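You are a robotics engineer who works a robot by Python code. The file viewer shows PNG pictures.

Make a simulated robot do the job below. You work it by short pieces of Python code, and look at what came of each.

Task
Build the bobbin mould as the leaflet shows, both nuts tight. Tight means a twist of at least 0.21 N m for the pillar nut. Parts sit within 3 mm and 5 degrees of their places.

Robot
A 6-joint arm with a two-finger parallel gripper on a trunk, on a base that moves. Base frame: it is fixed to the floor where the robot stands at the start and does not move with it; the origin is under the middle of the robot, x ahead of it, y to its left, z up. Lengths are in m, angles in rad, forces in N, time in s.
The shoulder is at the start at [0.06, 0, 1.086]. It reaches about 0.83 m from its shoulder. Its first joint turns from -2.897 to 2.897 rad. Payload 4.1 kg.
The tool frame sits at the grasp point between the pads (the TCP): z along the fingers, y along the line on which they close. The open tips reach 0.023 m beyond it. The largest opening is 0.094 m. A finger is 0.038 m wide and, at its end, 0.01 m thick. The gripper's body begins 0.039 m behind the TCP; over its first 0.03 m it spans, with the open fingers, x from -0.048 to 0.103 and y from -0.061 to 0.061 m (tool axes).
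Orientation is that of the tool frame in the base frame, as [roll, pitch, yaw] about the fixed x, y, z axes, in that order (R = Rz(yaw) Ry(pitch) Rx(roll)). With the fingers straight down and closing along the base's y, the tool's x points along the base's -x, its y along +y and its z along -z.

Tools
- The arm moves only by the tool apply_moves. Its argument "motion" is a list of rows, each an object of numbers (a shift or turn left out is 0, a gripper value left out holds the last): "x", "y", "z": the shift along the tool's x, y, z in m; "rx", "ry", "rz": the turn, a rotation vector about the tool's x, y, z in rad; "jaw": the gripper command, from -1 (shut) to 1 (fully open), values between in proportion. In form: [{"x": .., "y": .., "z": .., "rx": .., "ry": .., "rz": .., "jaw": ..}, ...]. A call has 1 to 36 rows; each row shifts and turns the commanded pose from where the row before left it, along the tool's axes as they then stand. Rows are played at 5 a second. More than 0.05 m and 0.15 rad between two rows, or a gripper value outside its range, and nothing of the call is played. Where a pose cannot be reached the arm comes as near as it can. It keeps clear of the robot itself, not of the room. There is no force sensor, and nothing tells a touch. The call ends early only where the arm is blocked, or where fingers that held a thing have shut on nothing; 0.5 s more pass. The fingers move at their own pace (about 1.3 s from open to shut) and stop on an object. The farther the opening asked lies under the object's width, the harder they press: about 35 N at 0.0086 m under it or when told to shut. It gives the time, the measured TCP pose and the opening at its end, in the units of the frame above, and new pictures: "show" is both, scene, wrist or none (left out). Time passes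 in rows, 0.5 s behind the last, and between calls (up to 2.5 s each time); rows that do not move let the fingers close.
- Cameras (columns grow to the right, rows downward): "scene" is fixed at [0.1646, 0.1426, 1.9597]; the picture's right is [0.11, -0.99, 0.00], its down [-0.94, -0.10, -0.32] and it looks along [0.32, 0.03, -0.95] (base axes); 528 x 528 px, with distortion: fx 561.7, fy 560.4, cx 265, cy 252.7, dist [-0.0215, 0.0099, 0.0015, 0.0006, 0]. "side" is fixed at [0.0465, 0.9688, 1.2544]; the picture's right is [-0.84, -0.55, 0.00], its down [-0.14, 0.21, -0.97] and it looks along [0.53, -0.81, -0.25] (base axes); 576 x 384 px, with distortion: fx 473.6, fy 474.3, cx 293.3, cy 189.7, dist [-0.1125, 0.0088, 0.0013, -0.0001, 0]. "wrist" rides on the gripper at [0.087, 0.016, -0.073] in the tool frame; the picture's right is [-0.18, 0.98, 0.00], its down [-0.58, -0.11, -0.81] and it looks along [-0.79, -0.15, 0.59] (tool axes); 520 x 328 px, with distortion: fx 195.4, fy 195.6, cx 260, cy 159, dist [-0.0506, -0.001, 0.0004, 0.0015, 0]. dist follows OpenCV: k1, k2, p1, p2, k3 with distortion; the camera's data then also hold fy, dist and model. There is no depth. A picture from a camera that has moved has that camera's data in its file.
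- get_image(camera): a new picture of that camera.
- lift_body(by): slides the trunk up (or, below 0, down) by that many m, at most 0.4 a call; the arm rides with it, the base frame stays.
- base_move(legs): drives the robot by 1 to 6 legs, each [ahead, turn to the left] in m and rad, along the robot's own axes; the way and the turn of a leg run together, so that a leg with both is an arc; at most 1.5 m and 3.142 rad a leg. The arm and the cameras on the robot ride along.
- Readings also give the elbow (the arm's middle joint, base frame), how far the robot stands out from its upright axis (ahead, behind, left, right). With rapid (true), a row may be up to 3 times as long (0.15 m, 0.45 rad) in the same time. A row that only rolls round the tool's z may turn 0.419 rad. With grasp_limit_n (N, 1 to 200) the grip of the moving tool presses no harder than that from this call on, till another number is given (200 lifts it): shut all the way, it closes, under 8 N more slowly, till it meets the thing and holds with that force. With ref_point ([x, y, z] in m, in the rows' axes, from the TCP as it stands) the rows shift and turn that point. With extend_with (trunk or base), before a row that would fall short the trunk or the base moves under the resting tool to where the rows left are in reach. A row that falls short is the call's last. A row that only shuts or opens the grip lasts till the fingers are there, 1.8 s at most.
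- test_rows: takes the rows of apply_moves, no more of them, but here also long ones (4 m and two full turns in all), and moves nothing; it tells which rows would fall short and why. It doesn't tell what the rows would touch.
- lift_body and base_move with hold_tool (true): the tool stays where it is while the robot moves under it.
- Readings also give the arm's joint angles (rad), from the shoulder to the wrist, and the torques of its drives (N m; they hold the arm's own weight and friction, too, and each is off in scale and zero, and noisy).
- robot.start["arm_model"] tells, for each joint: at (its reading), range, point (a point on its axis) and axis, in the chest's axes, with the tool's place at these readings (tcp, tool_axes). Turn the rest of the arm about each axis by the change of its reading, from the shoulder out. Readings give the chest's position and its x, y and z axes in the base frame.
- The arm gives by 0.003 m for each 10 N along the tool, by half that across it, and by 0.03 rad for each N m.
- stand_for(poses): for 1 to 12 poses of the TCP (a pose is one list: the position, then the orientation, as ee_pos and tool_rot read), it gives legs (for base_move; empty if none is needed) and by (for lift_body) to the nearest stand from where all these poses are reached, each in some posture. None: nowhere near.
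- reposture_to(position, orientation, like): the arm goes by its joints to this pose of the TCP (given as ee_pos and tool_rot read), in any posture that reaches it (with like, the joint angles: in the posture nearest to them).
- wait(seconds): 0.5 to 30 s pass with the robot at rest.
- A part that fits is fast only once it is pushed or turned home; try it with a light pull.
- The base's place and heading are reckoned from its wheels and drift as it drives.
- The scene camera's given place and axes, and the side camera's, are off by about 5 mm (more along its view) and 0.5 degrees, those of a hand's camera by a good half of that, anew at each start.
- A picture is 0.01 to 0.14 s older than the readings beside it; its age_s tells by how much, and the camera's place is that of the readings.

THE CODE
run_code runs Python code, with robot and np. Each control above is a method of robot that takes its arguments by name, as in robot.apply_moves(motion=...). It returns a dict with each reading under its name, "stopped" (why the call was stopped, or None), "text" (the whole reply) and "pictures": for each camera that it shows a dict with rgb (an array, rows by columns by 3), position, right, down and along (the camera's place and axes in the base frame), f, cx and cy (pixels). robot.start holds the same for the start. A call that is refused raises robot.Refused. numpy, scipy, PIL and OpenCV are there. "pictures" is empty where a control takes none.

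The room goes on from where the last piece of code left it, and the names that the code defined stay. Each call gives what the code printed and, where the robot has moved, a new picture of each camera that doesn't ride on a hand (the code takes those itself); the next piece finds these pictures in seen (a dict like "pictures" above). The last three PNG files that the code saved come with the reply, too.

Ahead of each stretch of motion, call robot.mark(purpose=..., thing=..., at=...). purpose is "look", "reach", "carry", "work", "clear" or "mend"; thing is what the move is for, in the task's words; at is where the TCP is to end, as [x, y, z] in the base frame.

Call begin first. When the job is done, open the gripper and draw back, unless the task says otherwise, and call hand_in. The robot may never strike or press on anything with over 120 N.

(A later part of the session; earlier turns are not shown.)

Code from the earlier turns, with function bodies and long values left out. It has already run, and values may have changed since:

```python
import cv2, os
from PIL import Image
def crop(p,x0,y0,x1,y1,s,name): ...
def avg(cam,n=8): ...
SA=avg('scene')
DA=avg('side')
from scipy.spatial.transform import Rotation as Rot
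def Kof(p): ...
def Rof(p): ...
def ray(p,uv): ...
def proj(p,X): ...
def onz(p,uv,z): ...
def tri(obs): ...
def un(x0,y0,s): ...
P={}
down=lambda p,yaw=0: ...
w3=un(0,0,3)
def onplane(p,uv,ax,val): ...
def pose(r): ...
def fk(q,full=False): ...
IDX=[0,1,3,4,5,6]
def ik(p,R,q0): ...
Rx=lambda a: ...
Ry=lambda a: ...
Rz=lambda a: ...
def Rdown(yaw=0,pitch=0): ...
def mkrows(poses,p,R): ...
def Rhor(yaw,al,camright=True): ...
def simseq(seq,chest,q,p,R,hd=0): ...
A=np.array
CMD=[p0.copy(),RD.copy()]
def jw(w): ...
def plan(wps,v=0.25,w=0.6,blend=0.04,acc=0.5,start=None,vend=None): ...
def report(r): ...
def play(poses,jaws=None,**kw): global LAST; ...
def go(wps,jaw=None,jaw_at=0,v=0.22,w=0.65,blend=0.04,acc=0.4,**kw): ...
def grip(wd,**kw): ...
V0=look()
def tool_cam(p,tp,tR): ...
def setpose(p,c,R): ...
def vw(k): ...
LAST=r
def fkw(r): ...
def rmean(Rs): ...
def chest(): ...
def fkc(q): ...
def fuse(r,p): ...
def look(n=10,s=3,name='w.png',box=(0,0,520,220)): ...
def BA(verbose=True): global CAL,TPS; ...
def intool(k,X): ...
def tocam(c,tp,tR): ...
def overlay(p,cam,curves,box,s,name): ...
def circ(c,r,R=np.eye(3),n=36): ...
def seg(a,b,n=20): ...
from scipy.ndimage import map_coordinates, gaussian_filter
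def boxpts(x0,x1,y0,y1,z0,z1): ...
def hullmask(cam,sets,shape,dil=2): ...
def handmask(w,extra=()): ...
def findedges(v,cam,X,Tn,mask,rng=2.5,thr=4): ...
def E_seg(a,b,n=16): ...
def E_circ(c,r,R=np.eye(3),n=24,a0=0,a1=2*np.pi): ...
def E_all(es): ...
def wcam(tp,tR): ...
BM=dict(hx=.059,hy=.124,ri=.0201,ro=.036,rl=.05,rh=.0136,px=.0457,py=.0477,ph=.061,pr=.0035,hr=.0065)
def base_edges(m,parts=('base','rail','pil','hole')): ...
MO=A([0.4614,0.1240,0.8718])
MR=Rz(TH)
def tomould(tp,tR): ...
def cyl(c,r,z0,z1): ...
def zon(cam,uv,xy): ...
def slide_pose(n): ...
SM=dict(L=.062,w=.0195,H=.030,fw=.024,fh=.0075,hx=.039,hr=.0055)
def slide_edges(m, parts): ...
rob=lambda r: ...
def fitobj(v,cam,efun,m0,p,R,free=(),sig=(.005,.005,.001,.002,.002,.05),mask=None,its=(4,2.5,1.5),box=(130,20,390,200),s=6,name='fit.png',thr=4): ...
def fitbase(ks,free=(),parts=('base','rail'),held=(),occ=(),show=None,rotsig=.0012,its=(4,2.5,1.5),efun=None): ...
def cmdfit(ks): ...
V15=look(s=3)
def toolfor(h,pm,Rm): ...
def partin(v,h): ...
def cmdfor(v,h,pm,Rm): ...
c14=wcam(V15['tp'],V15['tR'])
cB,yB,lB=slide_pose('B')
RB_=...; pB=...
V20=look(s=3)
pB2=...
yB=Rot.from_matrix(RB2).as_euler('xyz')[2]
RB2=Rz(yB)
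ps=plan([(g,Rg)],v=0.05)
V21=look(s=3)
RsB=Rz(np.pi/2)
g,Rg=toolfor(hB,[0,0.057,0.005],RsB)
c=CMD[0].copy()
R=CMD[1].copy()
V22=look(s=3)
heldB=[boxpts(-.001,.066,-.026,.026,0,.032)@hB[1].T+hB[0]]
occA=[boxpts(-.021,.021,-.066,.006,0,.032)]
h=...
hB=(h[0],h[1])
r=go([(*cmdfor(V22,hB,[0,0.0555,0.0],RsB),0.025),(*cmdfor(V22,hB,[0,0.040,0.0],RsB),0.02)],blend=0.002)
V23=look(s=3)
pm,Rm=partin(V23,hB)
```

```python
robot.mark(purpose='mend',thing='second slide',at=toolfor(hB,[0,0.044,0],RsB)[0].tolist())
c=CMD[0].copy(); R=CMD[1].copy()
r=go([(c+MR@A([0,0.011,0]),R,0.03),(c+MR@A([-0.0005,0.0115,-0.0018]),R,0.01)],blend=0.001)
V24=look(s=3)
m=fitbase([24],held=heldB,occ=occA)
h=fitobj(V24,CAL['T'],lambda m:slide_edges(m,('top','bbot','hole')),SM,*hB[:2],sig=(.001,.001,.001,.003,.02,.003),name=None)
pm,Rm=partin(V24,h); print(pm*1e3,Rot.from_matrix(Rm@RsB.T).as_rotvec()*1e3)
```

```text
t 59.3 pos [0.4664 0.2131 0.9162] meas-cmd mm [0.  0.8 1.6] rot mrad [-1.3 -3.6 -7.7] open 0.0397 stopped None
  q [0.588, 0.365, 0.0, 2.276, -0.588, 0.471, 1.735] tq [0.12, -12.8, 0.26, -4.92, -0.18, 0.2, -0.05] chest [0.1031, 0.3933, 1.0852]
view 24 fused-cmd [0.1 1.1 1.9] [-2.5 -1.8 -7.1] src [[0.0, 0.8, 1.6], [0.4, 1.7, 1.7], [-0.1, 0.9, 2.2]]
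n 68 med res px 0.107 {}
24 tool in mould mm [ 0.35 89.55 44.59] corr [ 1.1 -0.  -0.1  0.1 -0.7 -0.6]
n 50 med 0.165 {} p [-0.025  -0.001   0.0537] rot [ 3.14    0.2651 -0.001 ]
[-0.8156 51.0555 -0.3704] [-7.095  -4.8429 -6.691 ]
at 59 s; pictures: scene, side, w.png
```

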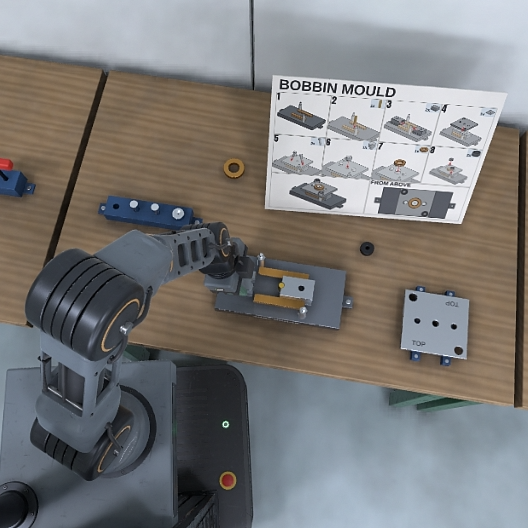

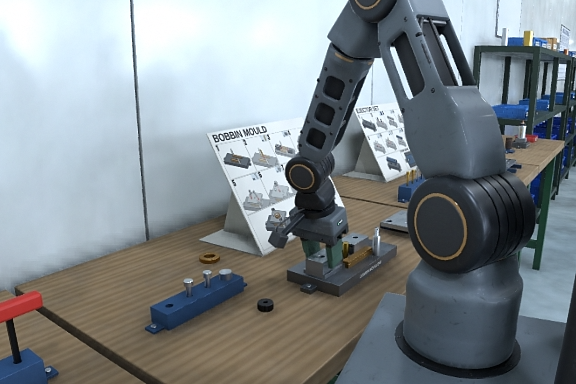

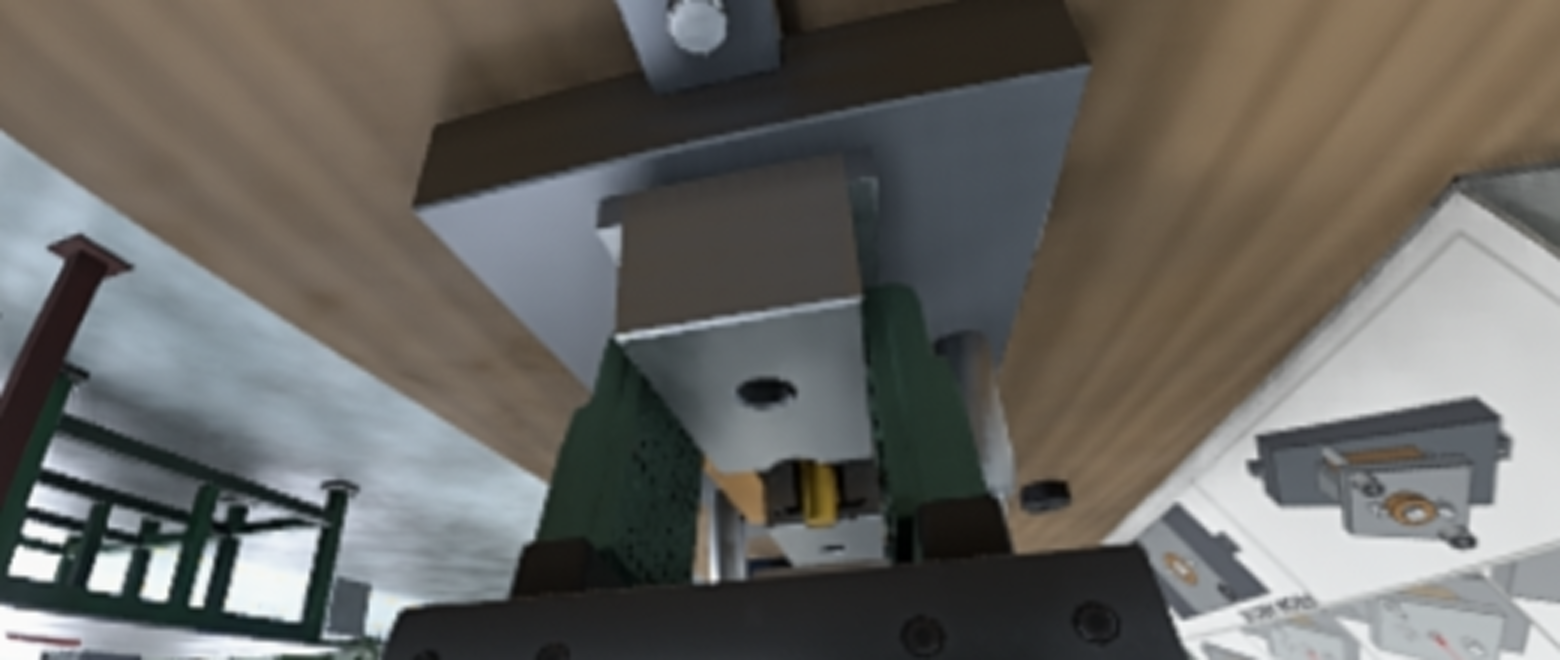

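```python
hB=(h[0],h[1])
robot.mark(purpose='carry',thing='second slide',at=toolfor(hB,[0,0,0],RsB)[0].tolist())
r=go([(*cmdfor(V24,hB,[-0.0004,0.0508,-0.0014],RsB),0.01),(*cmdfor(V24,hB,[-0.0004,0.041,-0.0014],RsB),0.02)],blend=0.001)
V25=look(s=3)
m=fitbase([25],held=heldB,occ=occA)
pm,Rm=partin(V25,hB); print(pm*1e3,Rot.from_matrix(Rm@RsB.T).as_rotvec()*1e3)
assert pm[1]<0.045 and pm[2]<0.0015
r=go([(CMD[0]+MR@A([0,-0.033,0.0005]),CMD[1],0.035)])
V26=look(s=3)
m=fitbase([26],held=heldB,occ=occA)
pm,Rm=partin(V26,hB); print(pm*1e3,Rot.from_matrix(Rm@RsB.T).as_rotvec()*1e3)
```

```text
t 60.3 pos [0.4668 0.204  0.9183] meas-cmd mm [0.7 2.1 4.5] rot mrad [-6.3 -1.2 -2.3] open 0.0397 stopped None
  q [0.618, 0.374, 0.0, 2.258, -0.571, 0.473, 1.677] tq [1.07, -11.52, 0.18, -3.84, -0.25, 0.23, 0.03] chest [0.1031, 0.3936, 1.0852]
view 25 fused-cmd [0.3 1.5 3.8] [-5.6 -0.  -2. ] src [[0.7, 2.1, 4.5], [0.4, 1.7, 3.8], [-0.1, 0.6, 3.2]]
n 67 med res px 0.176 {}
25 tool in mould mm [ 0.49 80.47 44.41] corr [ 0.7  0.9 -1.5 -0.  -1.  -1. ]
[-0.5161 42.1308 -0.6904] [-3.4004  1.3325  4.7059]
t 61.8 pos [0.4643 0.1693 0.916 ] meas-cmd mm [0.4 0.3 1.7] rot mrad [-6.3 -1.2 -3.3] open 0.0397 stopped None
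  q [0.702, 0.403, 0.0, 2.208, -0.552, 0.469, 1.576] tq [0.76, -12.22, 0.21, -4.35, -0.2, -0.02, -0.03] chest [0.103, 0.3935, 1.0852]
view 26 fused-cmd [0.4 1.1 2.2] [-5.7 -0.1 -3.7] src [[0.4, 0.3, 1.7], [1.1, 1.6, 2.5], [-0.2, 1.2, 2.4]]
n 43 med res px 0.108 {}
26 tool in mould mm [ 0.93 48.08 44.65] corr [ 1.   2.  -0.1  0.6 -0.1  0.6]
[-0.114   9.7638 -0.4661] [-2.8737  2.16    4.6455]
at 62 s; pictures: scene, side, w.png
```

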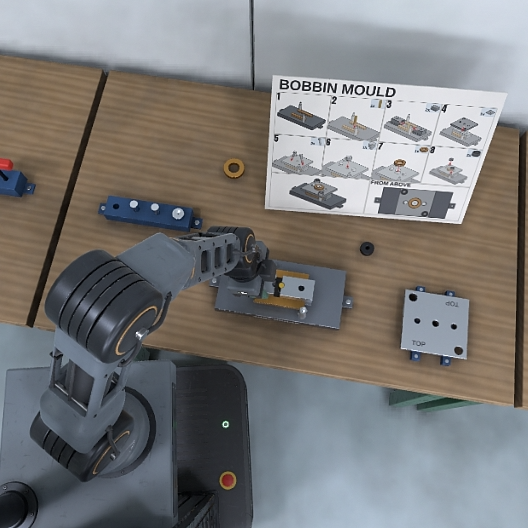

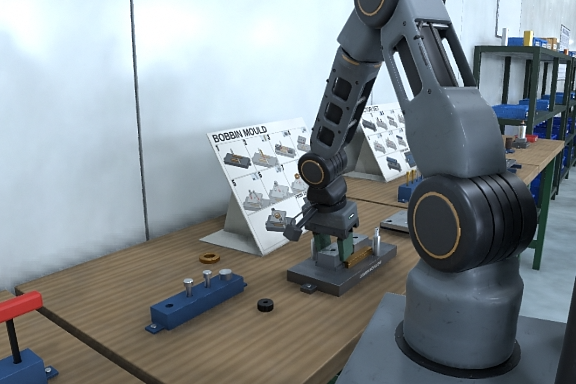

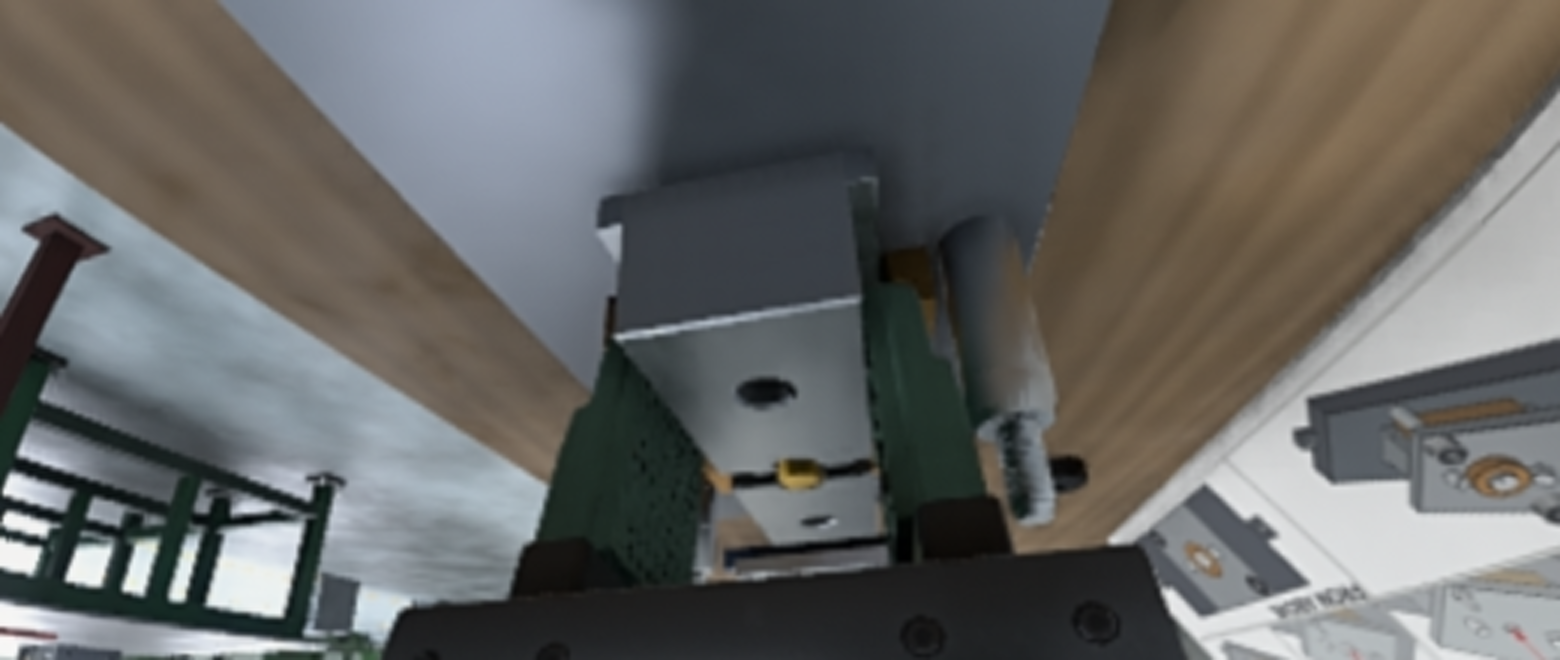

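```python
r=go([(CMD[0]+MR@A([0,-0.0095,0]),CMD[1],0.02)])
V27=look(s=3)
m=fitbase([27],held=heldB,occ=occA)
pm,Rm=partin(V27,hB); print(pm*1e3,Rot.from_matrix(Rm@RsB.T).as_rotvec()*1e3)
overlay(V27,wcam(*V27['m']),[seg([-.02,0,.0315],[.02,0,.0315],6),circ([0,-.04,.0315],.0053,n=12),circ([0,.04,.0315],.0053,n=12),circ([.046,.048,.044],.008),circ([.046,.048,.0],.008),circ([.046,.048,.0615],.003)],(200,50,380,190),8,'a.png')
S27=avg('scene',3); crop(S27,235,245,335,330,10,'b.png')
```

```text
t 62.9 pos [0.4625 0.1607 0.9167] meas-cmd mm [-0.8  1.2  2.4] rot mrad [-6.4 -3.1 -2.7] open 0.0397 stopped None
  q [0.726, 0.414, 0.0, 2.19, -0.543, 0.466, 1.543] tq [1.12, -10.46, 0.18, -4.35, -0.31, 0.02, 0.08] chest [0.1028, 0.3938, 1.0852]
view 27 fused-cmd [0.1 1.4 1.9] [-5.4 -1.7 -2.8] src [[-0.8, 1.2, 2.4], [0.6, 2.0, 1.2], [0.5, 0.9, 2.0]]
n 46 med res px 0.108 {}
27 tool in mould mm [ 0.75 38.18 44.62] corr [ 1.1  1.3  0.2  0.7 -0.4  0.4]
[-0.1847 -0.1194 -0.5168] [-2.4204  0.2878  5.3322]
at 63 s; pictures: scene, side, w.png, a.png, b.png
```

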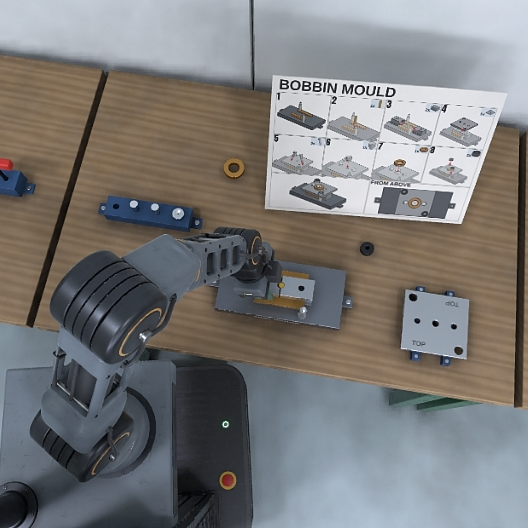

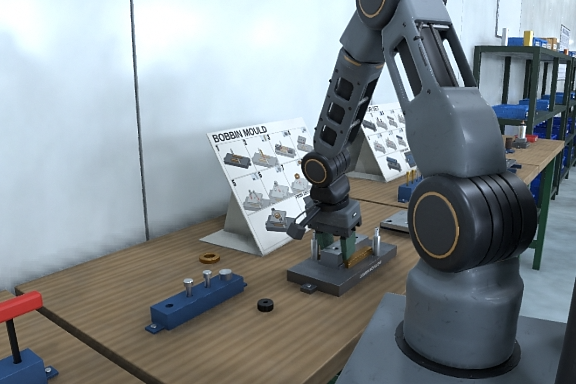

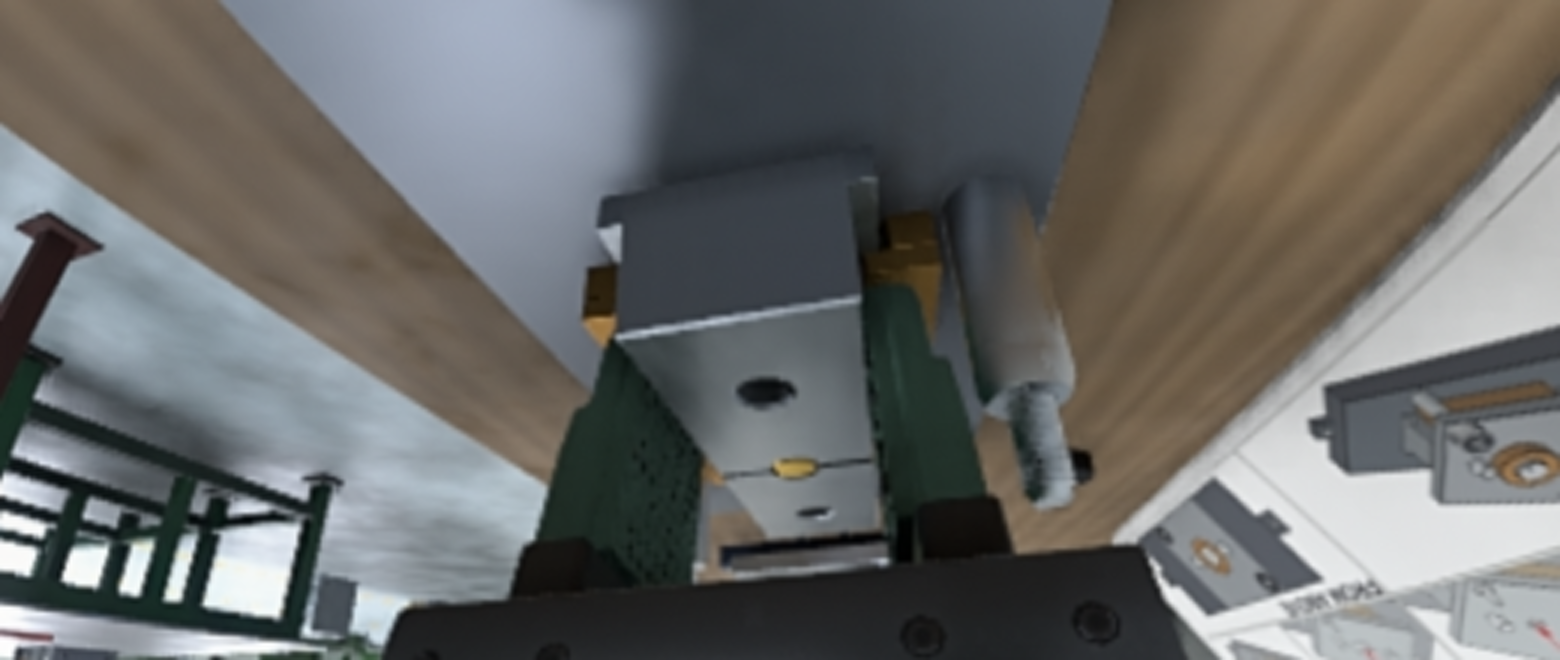

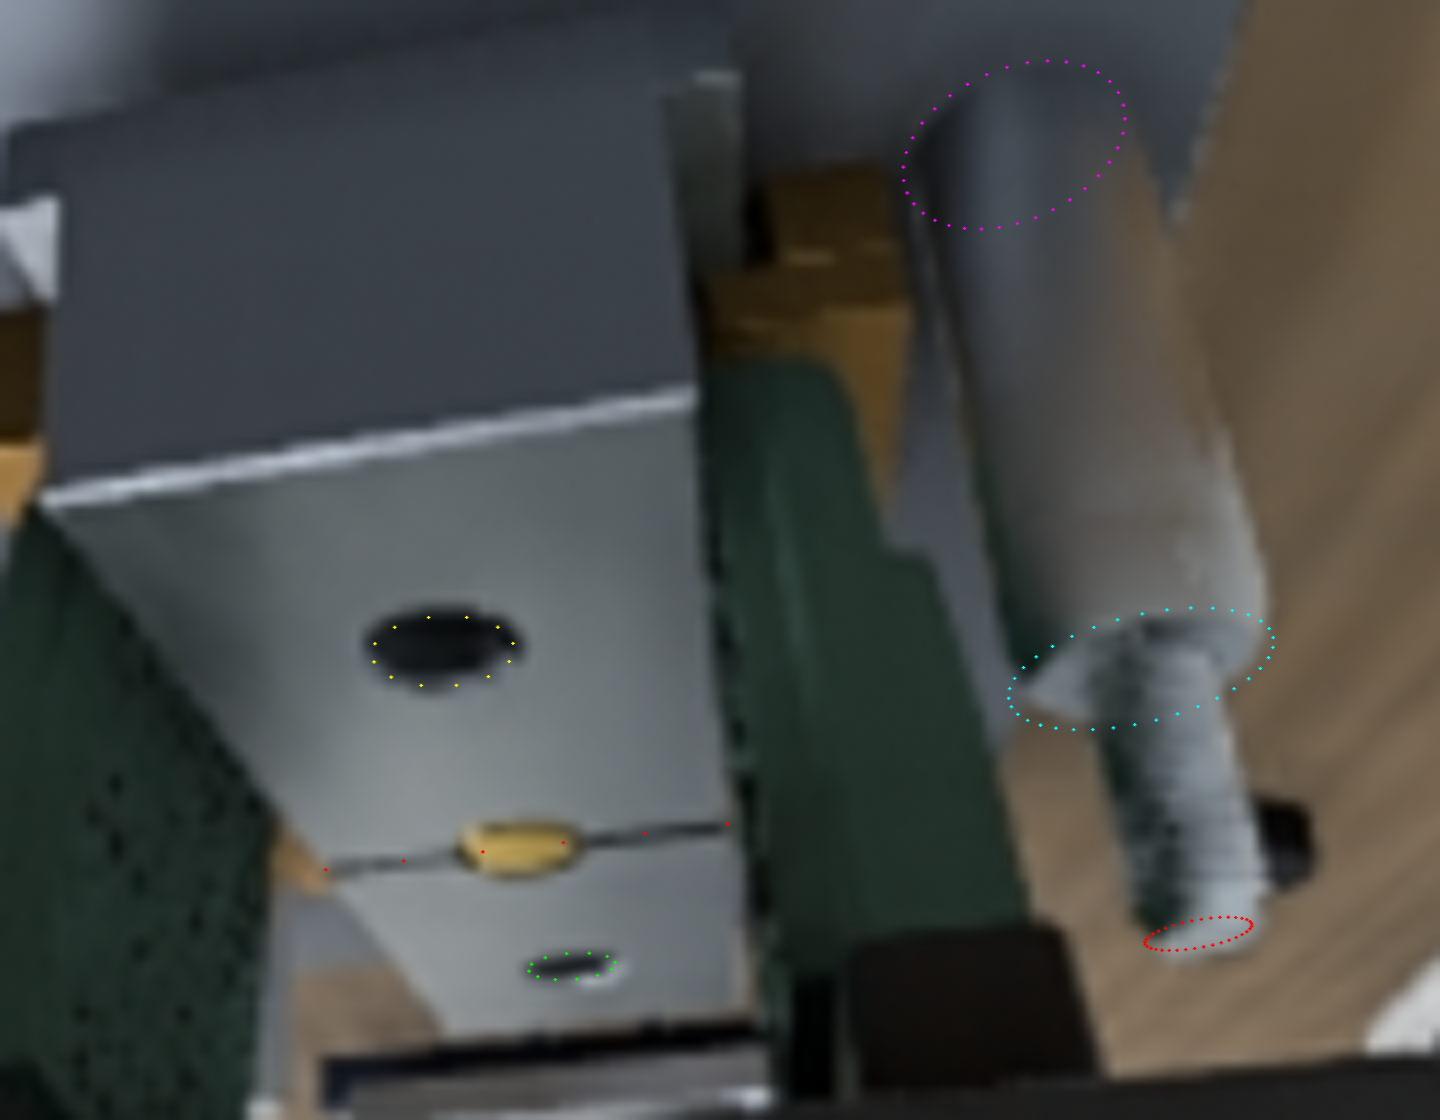

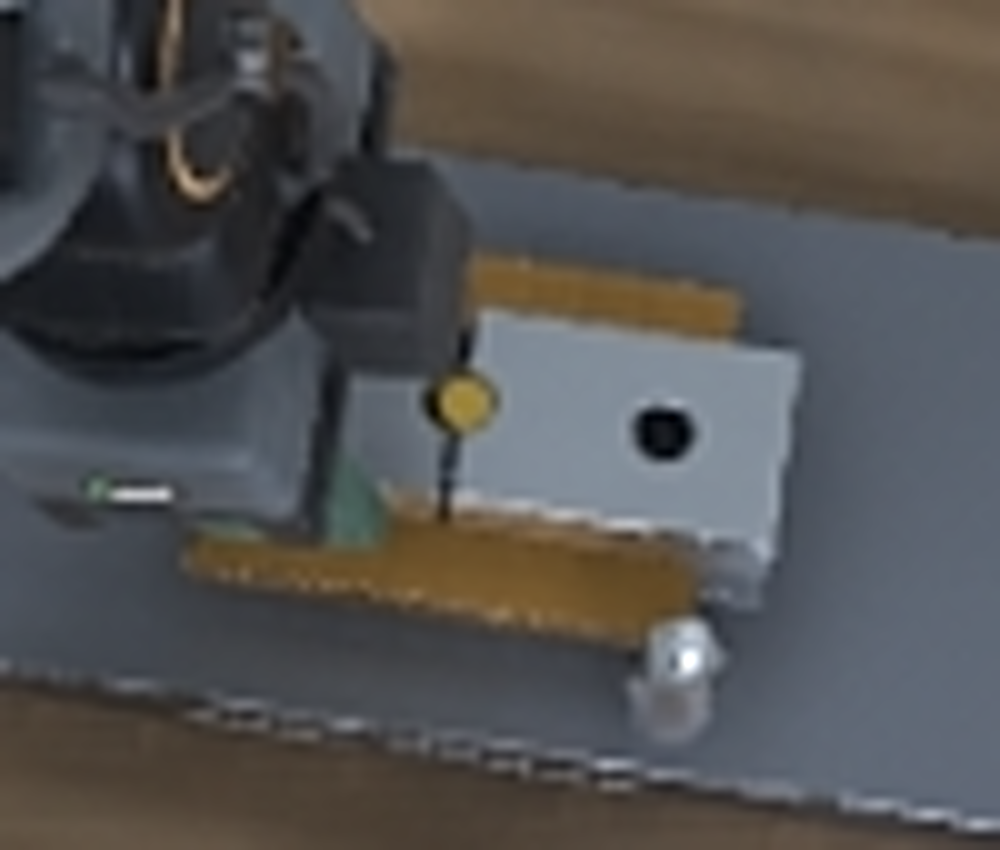

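```python
Z=np.zeros((528,528),np.uint8)
o=fitobj(SA,CAL['scene'],lambda m:base_edges(m,('base','rail','hole')),BM,MO,MR,sig=(.003,.003,.0005,.001,.001,.01),mask=Z,its=(2,1.2),name=None)
SC=tocam(CAL['scene'],o[0],o[1])   # scene camera in the mould frame
o=fitobj(DA,CAL['side'],lambda m:base_edges(m,('base','rail','hole')),BM,MO,MR,sig=(.001,.001,.001,.001,.001,.003),mask=np.zeros((384,576),np.uint8),its=(1.5,1.),name=None)
DC=tocam(CAL['side'],o[0],o[1])
def lin(a): return (a/255.)**2.2
def profile(v,cam,xs,ys,z):
    X=A([[x,y,z] for y in ys for x in xs]); uv=proj(cam,X)
    return map_coordinates(v['rgb'].astype(float)[...,2],[uv[:,1],uv[:,0]],order=3).reshape(len(ys),len(xs)).mean(1)
def slide_state(S):
    ys=np.arange(-.007,.0071,.001); pr=profile(S,SC,np.arange(-.018,-.009,.0005),ys,.0315); print('gap',np.round(pr))
    for g in(-1,1):
        ys=g*np.arange(.058,.072,.0001); pr=profile(S,SC,np.arange(-.015,.015,.0005),ys,.0315); d=np.abs(pr[10:]-pr[:-10]); print('back edge',round(ys[5:-5][d.argmax()]*1e3,2))
slide_state(S27)
print(onz(SC,un(235,245,10)(663,434),.0315),onz(SC,un(235,245,10)(466,403),.032))
```

```text
n 300 med 0.172 {} p [0.4618 0.1243 0.8708] rot [ 0.      0.0005 -0.0628]
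n 280 med 0.098 {} p [0.4618 0.124  0.8716] rot [ 0.0008  0.0003 -0.0678]
gap [151. 150. 151. 152. 154. 156. 145. 113.  74.  58.  79. 111. 123. 119. 115.]
back edge -62.8
back edge 58.5
[ 0.0004 -0.0386  0.0315] [0.0003 0.0003 0.032 ]
at 63 s; pictures: none, as the robot has not moved
```

```python
def rect(v,cam,x0,x1,y0,y1,z,res=0.0001,grid=None):
    xs=np.arange(x1,x0,-res); ys=np.arange(y1,y0,-res); X=np.stack([*np.meshgrid(xs,ys,indexing='ij'),np.full((len(xs),len(ys)),z)],-1)
    uv=proj(cam,X.reshape(-1,3)).reshape(len(xs),len(ys),2).astype(np.float32)
    im=cv2.remap(v['rgb'],uv[...,0],uv[...,1],cv2.INTER_CUBIC)
    if grid:
        for y in grid[1]: im[::6,min(int(round((y1-y)/res)),len(ys)-1)]=(255,0,0)
        for x in grid[0]: im[min(int(round((x1-x)/res)),len(xs)-1),::6]=(255,0,0)
    return im
gr=([0],[-.064,-.05,-.04,0,.04,.05,.064])
Image.fromarray(np.vstack([rect(SA,SC,-.012,.012,-.075,.075,0,grid=gr),rect(SA,SC,-.04,-.016,-.075,.075,0.0142,grid=gr),rect(S27,SC,-.025,.025,-.075,.075,0.0315,grid=gr)])).save('a.png')
c27=wcam(*V27['m'])
Image.fromarray(np.vstack([rect(V27,c27,.015,.04,-.075,.075,0.0142,grid=gr),rect(V27,c27,.015,.06,-.075,.075,0.0,grid=gr),rect(V27,c27,-.025,.025,-.075,.075,0.0315,grid=gr)])).save('b.png')
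```

```text
at 63 s; pictures: a.png, b.png
```

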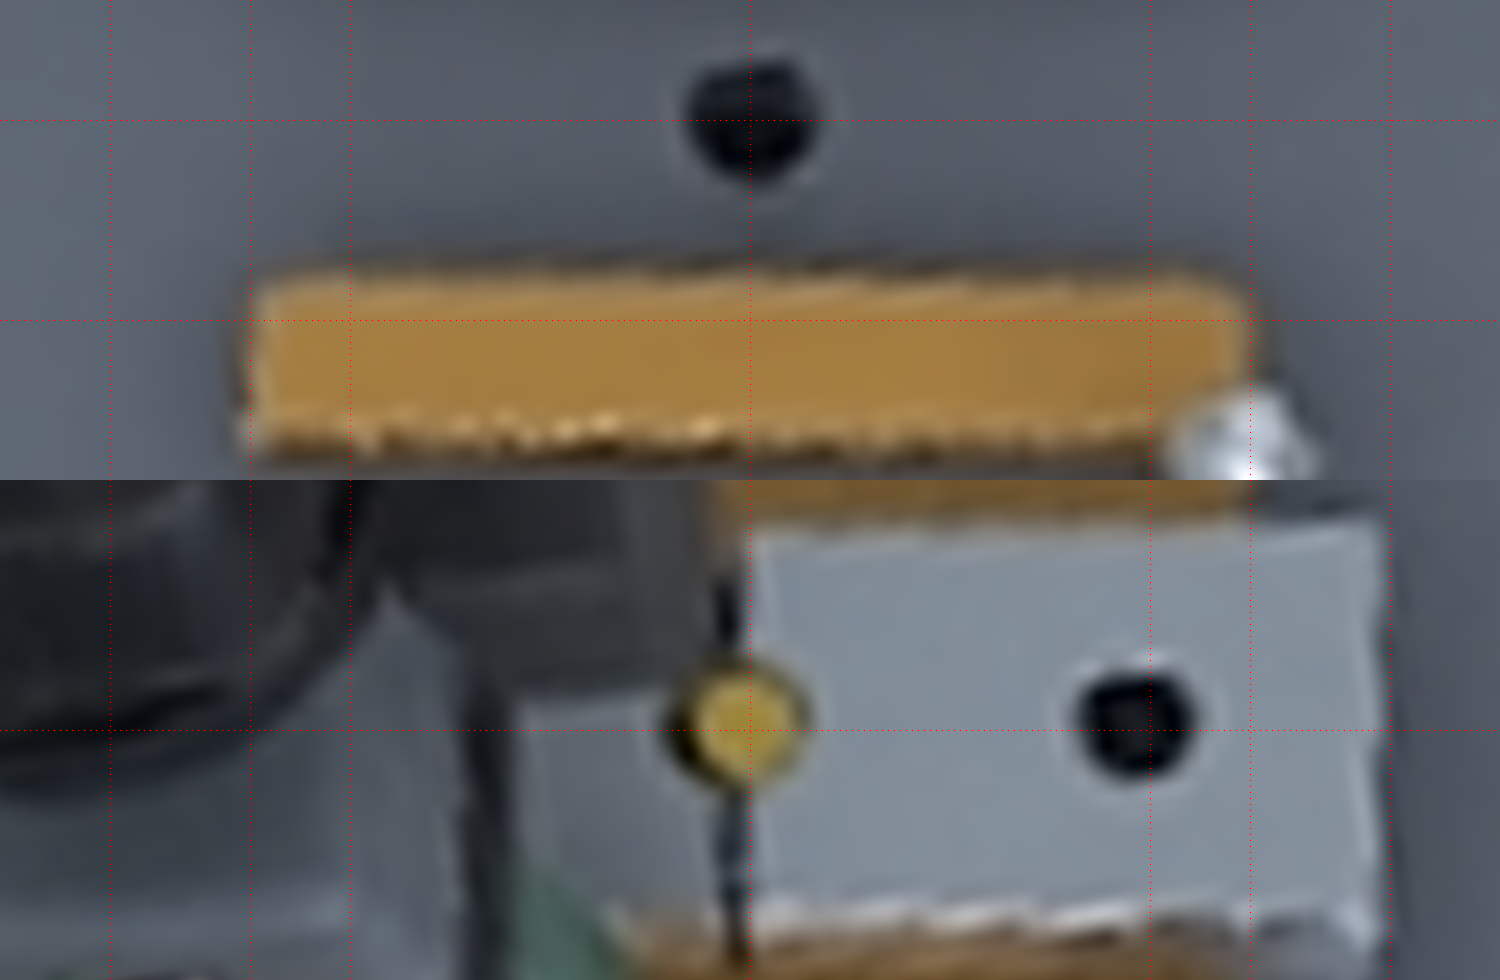

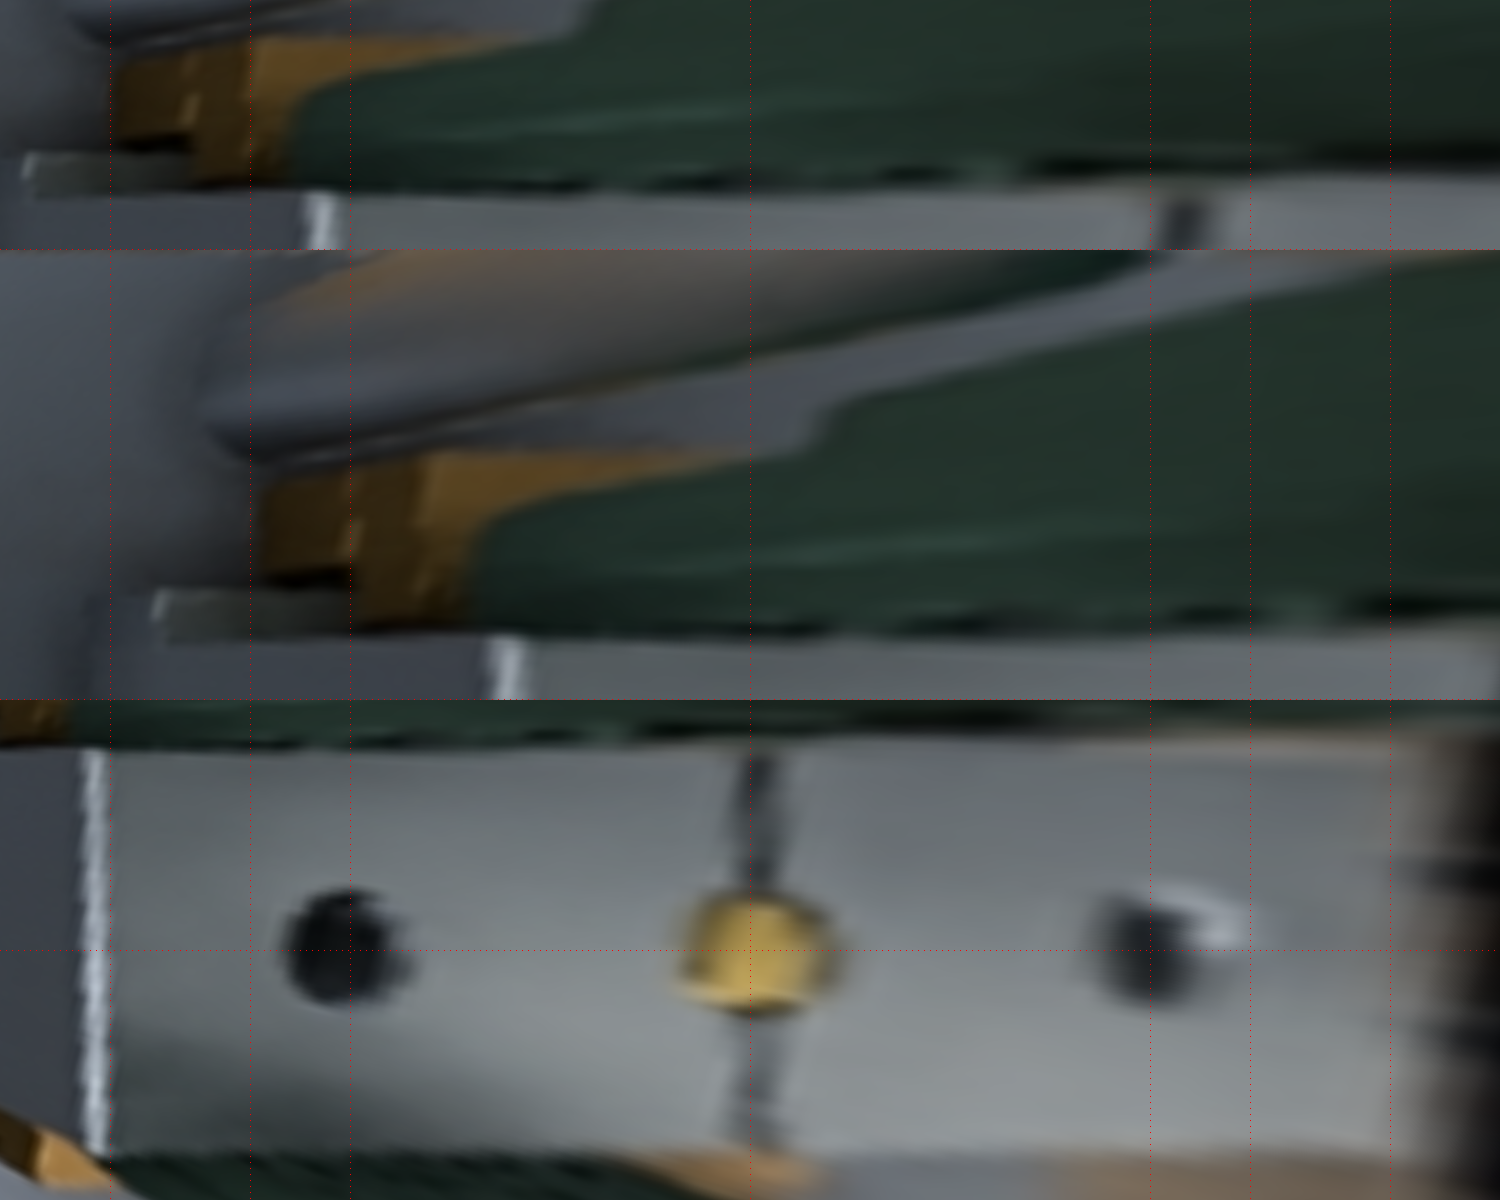

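```python
r=go([(CMD[0]+MR@A([0,-0.0026,0.0004]),CMD[1],0.01)])
V28=look(s=3); S28=avg('scene',3); slide_state(S28)
Image.fromarray(rect(S28,SC,-.025,.025,-.075,.075,0.032,grid=gr)).save('w.png')
```

```text
t 63.5 pos [0.464  0.1597 0.9168] meas-cmd mm [0.9 2.8 2.1] rot mrad [-4.2  0.7 -3.8] open 0.0397 stopped None
  q [0.731, 0.415, 0.0, 2.185, -0.539, 0.471, 1.532] tq [0.97, -12.2, 0.12, -4.64, -0.37, -0.09, 0.04] chest [0.1029, 0.3938, 1.0852]
view 28 fused-cmd [0.7 2.3 1.8] [-4.4  1.2 -3.2] src [[0.9, 2.8, 2.1], [0.8, 2.8, 1.2], [0.4, 1.3, 2.2]]
gap [150. 150. 150. 151. 152. 150. 138. 122. 113. 115. 120. 124. 123. 120. 117.]
back edge -62.8
back edge 68.3
at 64 s; pictures: scene, side, w.png
```

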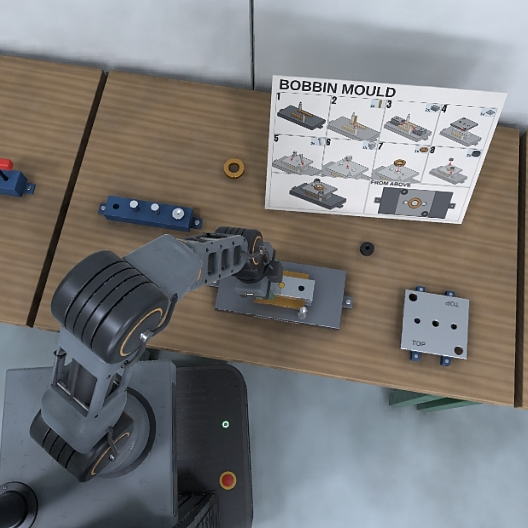

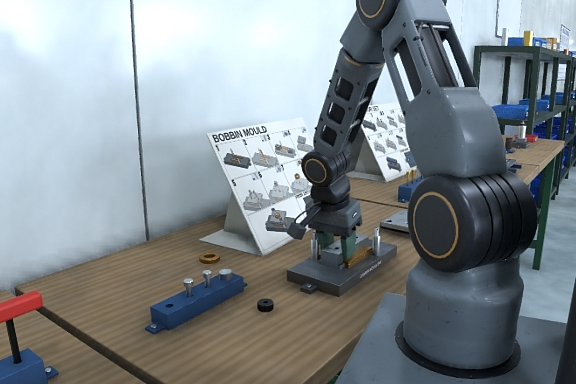

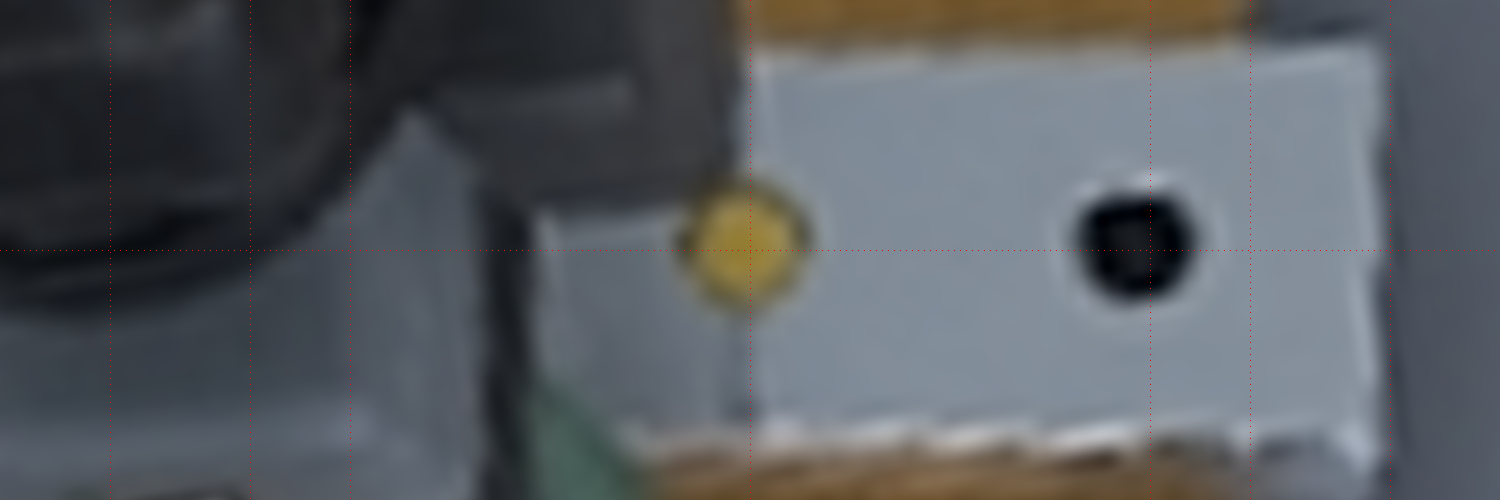

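```python
robot.mark(purpose='clear',thing='second slide',at=CMD[0].tolist())
c=CMD[0]+MR@A([-0.0003,-0.0006,0]); R=CMD[1].copy()
r=play([(c,R),(c,R),(c,R)],[None,None,jw(0.0445)])
pl=[P['pl%d'%i] for i in(1,2,3,4)]; d=pl[0]+pl[1]-pl[2]-pl[3]; e=pl[0]+pl[3]-pl[1]-pl[2]
yP=(np.arctan2(d[1],d[0])-np.arctan2(e[0],e[1]))/2; cP=P['pc'].copy(); RP=Rz(yP); print(cP,yP,np.linalg.norm(d)/2,np.linalg.norm(e)/2)
g=cP+RP@A([-0.06-0.023-0.022,0,0]); g[2]=0.93
wps=[(c+[0,0,0.03],R,0.08),(c+[0,0,0.08],R,0.15),([0.42,0.0,1.01],Rhor(yP,1.15,False)),([0.35,-0.14,0.99],Rhor(yP,0.45,False)),(g,Rhor(yP,0.12,False),0.1)]
ps=plan(wps,0.2,0.6,0.04,0.4); print(len(ps))
q=A(LAST['joint angles']); cc,CC=chest()
for p_,R_ in ps:
    q,e=ik(CC.T@(p_-cc),CC.T@R_,q); print(np.round(p_,3),np.round(q[IDX],2))
robot.mark(purpose='reach',thing='top plate',at=(cP+RP@A([-0.057,0,0.03])).tolist())
r=go(wps,jaw=0.094,jaw_at=0.4,v=0.2,w=0.6)
V29=look(s=3); S29=avg('scene',3); D29=avg('side',3); slide_state(S29)
```

```text
t 64.6 pos [0.4632 0.1565 0.916 ] meas-cmd mm [0.4 0.2 1.3] rot mrad [-4.3 -1.3 -2.3] open 0.0447 stopped None
  q [0.735, 0.419, 0.0, 2.185, -0.543, 0.464, 1.531] tq [0.37, -11.43, 0.2, -4.34, -0.01, 0.08, -0.02] chest [0.103, 0.3936, 1.0851]
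[ 0.4216 -0.1833  0.8756] -0.06524332776675967 0.11925434944254207 0.12805770031325336
18
[0.463 0.156 0.923] [ 0.74  0.4   2.18 -0.51  0.48  1.49]
[0.463 0.156 0.939] [ 0.74  0.36  2.18 -0.47  0.52  1.45]
[0.463 0.156 0.965] [ 0.74  0.29  2.17 -0.42  0.59  1.39]
[0.46  0.146 0.994] [ 0.78  0.23  2.15 -0.33  0.64  1.26]
[0.45  0.109 0.999] [ 0.93  0.23  2.11 -0.11  0.58  0.94]
[0.44  0.072 1.003] [1.07 0.27 2.05 0.16 0.58 0.6 ]
[0.429 0.034 1.007] [1.19 0.33 1.96 0.4  0.65 0.31]
[0.418 0.001 1.008] [1.3  0.4  1.88 0.59 0.72 0.07]
[ 0.407 -0.027  1.006] [ 1.38  0.46  1.83  0.77  0.77 -0.13]
[ 0.395 -0.051  1.003] [ 1.46  0.52  1.78  0.92  0.83 -0.31]
[ 0.383 -0.075  0.999] [ 1.53  0.6   1.72  1.05  0.91 -0.45]
[ 0.371 -0.098  0.996] [ 1.59  0.68  1.64  1.16  1.01 -0.56]
[ 0.359 -0.122  0.991] [ 1.64  0.77  1.54  1.24  1.11 -0.63]
[ 0.347 -0.141  0.981] [ 1.68  0.88  1.45  1.33  1.21 -0.69]
[ 0.337 -0.155  0.966] [ 1.72  0.98  1.36  1.39  1.3  -0.74]
[ 0.328 -0.164  0.95 ] [ 1.74  1.07  1.28  1.44  1.37 -0.77]
[ 0.32  -0.173  0.936] [ 1.76  1.17  1.19  1.49  1.44 -0.78]
[ 0.317 -0.176  0.93 ] [ 1.76  1.2   1.16  1.51  1.46 -0.78]
t 68.6 pos [ 0.3176 -0.1771  0.9314] meas-cmd mm [ 0.8 -0.6  1.4] rot mrad [-0.9  1.3  0.4] open 0.0934 stopped None
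  q [1.765, 1.197, 0.0, 1.162, 1.504, 1.464, -0.785] tq [0.52, -20.05, 0.08, -5.07, 0.96, 0.71, 0.03] chest [0.103, 0.3934, 1.0852]
view 29 fused-cmd [-0.2  0.2  1.5] [-1.6  1.9  0.5] src [[0.8, -0.6, 1.4], [-0.8, 0.6, 1.2], [-0.6, 0.6, 1.8]]
gap [170. 171. 169. 169. 169. 166. 159. 152. 154. 164. 173. 172. 167. 165. 166.]
back edge -63.5
back edge 63.6
at 69 s; pictures: scene, side, w.png
```

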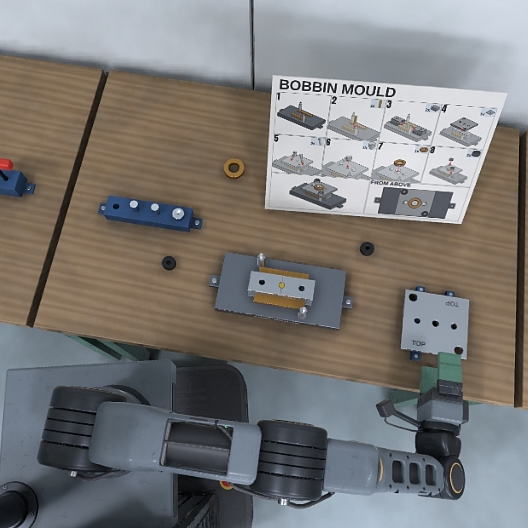

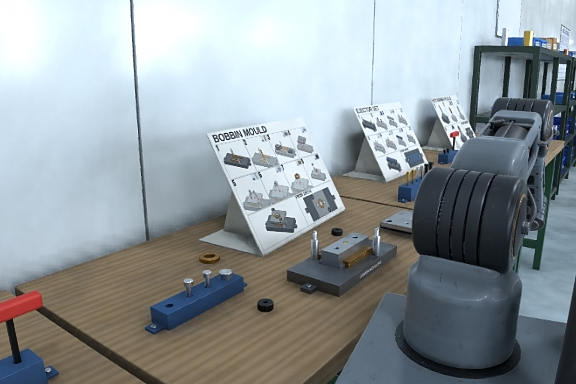

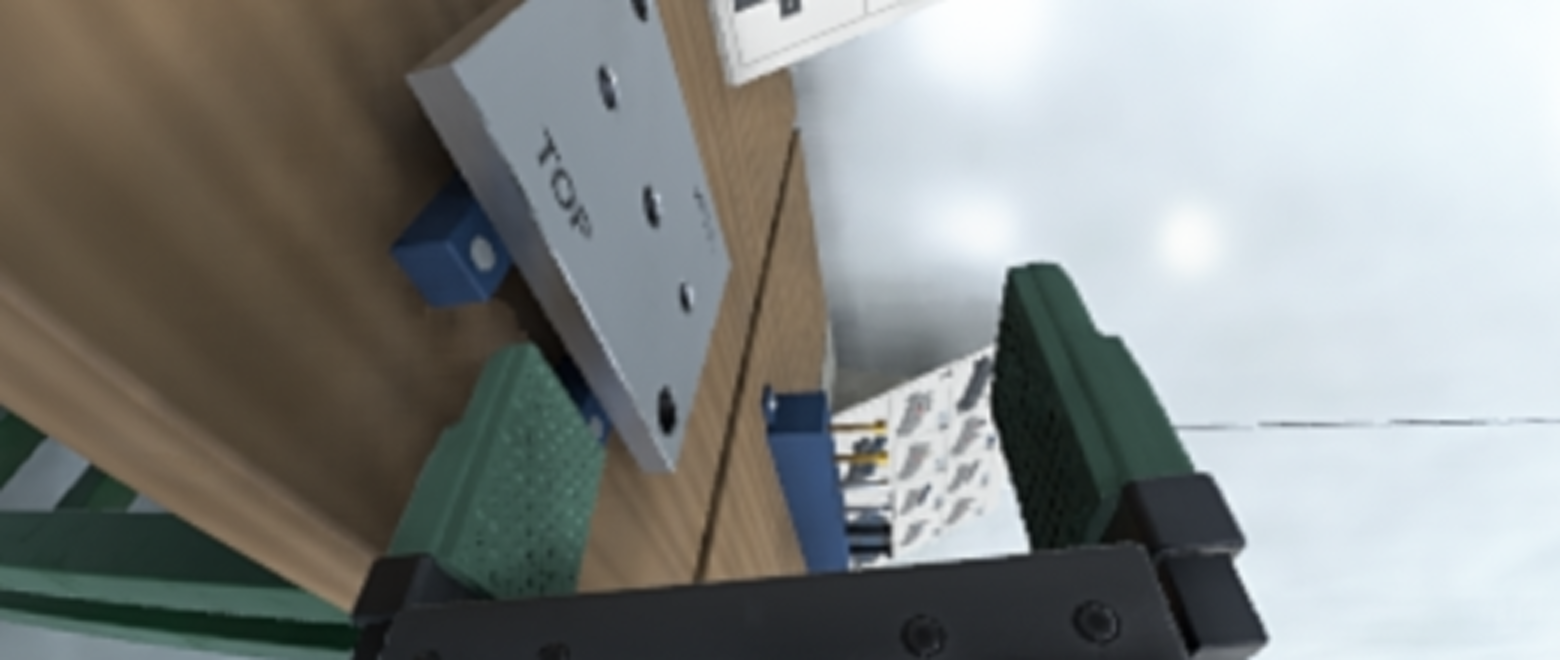

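```python
crop(V29,115,0,255,165,8,'a.png')
c29=wcam(V29['tp'],V29['tR'])
PM=dict(hx=.06,hy=.064,t=.012,px=.046,py=.048,pr=.0085,ay=.036,ar=.0055,cr=.0065,ri=.024,ro=.04,rl=.079,rh=.014)
def plate_edges(m,parts):
    hx,hy,t=m['hx'],m['hy'],m['t']; es=[]
    if 'top' in parts:
        for g in(1,-1): es+=[E_seg([g*hx,-hy,0],[g*hx,hy,0],30),E_seg([-hx,g*hy,0],[hx,g*hy,0],30)]
    if 'fb' in parts: es+=[E_seg([-hx,-hy,-t],[-hx,hy,-t],30),E_seg([-hx,-hy,-t],[-hx,-hy,0],6)]
    if 'lb' in parts: es+=[E_seg([-hx,hy,-t],[hx,hy,-t],30),E_seg([-hx,hy,-t],[-hx,hy,0],6)]
    if 'ph' in parts: es+=[E_circ([g*m['px'],g*m['py'],0],m['pr']) for g in(1,-1)]
    if 'holes' in parts: es+=[E_circ([0,0,0],m['cr'])]+[E_circ([0,g*m['ay'],0],m['ar'],np.diag([1,1.05,1])) for g in(1,-1)]
    if 'rail' in parts:
        x=-m['rl']; a,b=m['ri'],m['ro']; z0=-t-m['rh']
        es+=[E_seg([x,a,z0],[x,b,z0],8),E_seg([x,a,z0],[x,a,-t],8),E_seg([x,a,-t],[x,b,-t],8),E_seg([x,b,z0],[x,b,-t],8),E_seg([x,a,-t],[x+.012,a,-t],8),E_seg([x,b,-t],[x+.015,b,-t],8),E_seg([x,b,z0],[x+.02,b,z0],8)]
    return E_all(es)
o0=fitobj(V0,CAL[0],lambda m:plate_edges(m,('top','ph','holes')),PM,cP,RP,free=('hy','px','py','pr','ay','ar','cr'),sig=(.003,.003,.002,.002,.002,.01),name=None)
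o1=fitobj(SA,CAL['scene'],lambda m:plate_edges(m,('top','ph','holes')),PM,cP,RP,free=('hx','hy','px','py','pr','ay','ar','cr'),sig=(.003,.003,.001,.002,.002,.01),mask=Z,its=(2,1.2),name=None)
print('corner',onz(c29,w3(453,62),cP[2]),onz(c29,w3(675,471),cP[2]),P['pl4'],P['pl3'])
o=fitobj(V29,c29,lambda m:plate_edges(m,('top','fb','lb','ph','holes')),PM,cP,RP,free=('t',),sig=(.003,.003,.003,.002,.002,.01),its=(5,3,1.5),name=None)
cp=tocam(c29,o[0],o[1]); t=o[2]['t']
print(onz(cp,w3(446,236),-t),onz(cp,w3(486,302),-t),zon(cp,w3(390,249),onz(cp,w3(446,236),-t)))
PM['t']=t
o=fitobj(V29,c29,lambda m:plate_edges(m,('top','fb','lb','ph','holes','rail')),PM,o[0],o[1],free=('t','ri','ro','rl','rh'),sig=(.003,.003,.003,.001,.001,.01),box=(115,0,255,165),s=8)
```

```text
n 240 med 0.099 {'hy': 63.93, 'px': 45.67, 'py': 47.7, 'pr': 7.7, 'ay': 36.15, 'ar': 4.72, 'cr': 5.57} p [ 0.4213 -0.1829  0.8757] rot [-0.0004  0.0001 -0.0687]
n 240 med 0.097 {'hx': 60.19, 'hy': 63.68, 'px': 46.01, 'py': 47.79, 'pr': 7.86, 'ay': 36.04, 'ar': 5.15, 'cr': 5.86} p [ 0.4212 -0.1832  0.8756] rot [ 0.0003  0.0005 -0.0634]
corner [ 0.3686 -0.1184  0.8756] [ 0.3605 -0.2485  0.8756] [ 0.366  -0.1155  0.8755] [ 0.358  -0.2434  0.8756]
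n 245 med 0.197 {'t': 11.02} p [ 0.422  -0.1858  0.8766] rot [ 0.0023 -0.0031 -0.0682]
[-0.0746  0.0386 -0.011 ] [-0.0758  0.0228 -0.011 ] [-0.075   0.0379 -0.026 ]
n 301 med 0.192 {'t': 11.03, 'ri': 22.47, 'ro': 38.01, 'rl': 74.98, 'rh': 15.59} p [ 0.4221 -0.1858  0.8766] rot [ 0.0025 -0.0035 -0.0685]
at 69 s; pictures: a.png, fit.png
```

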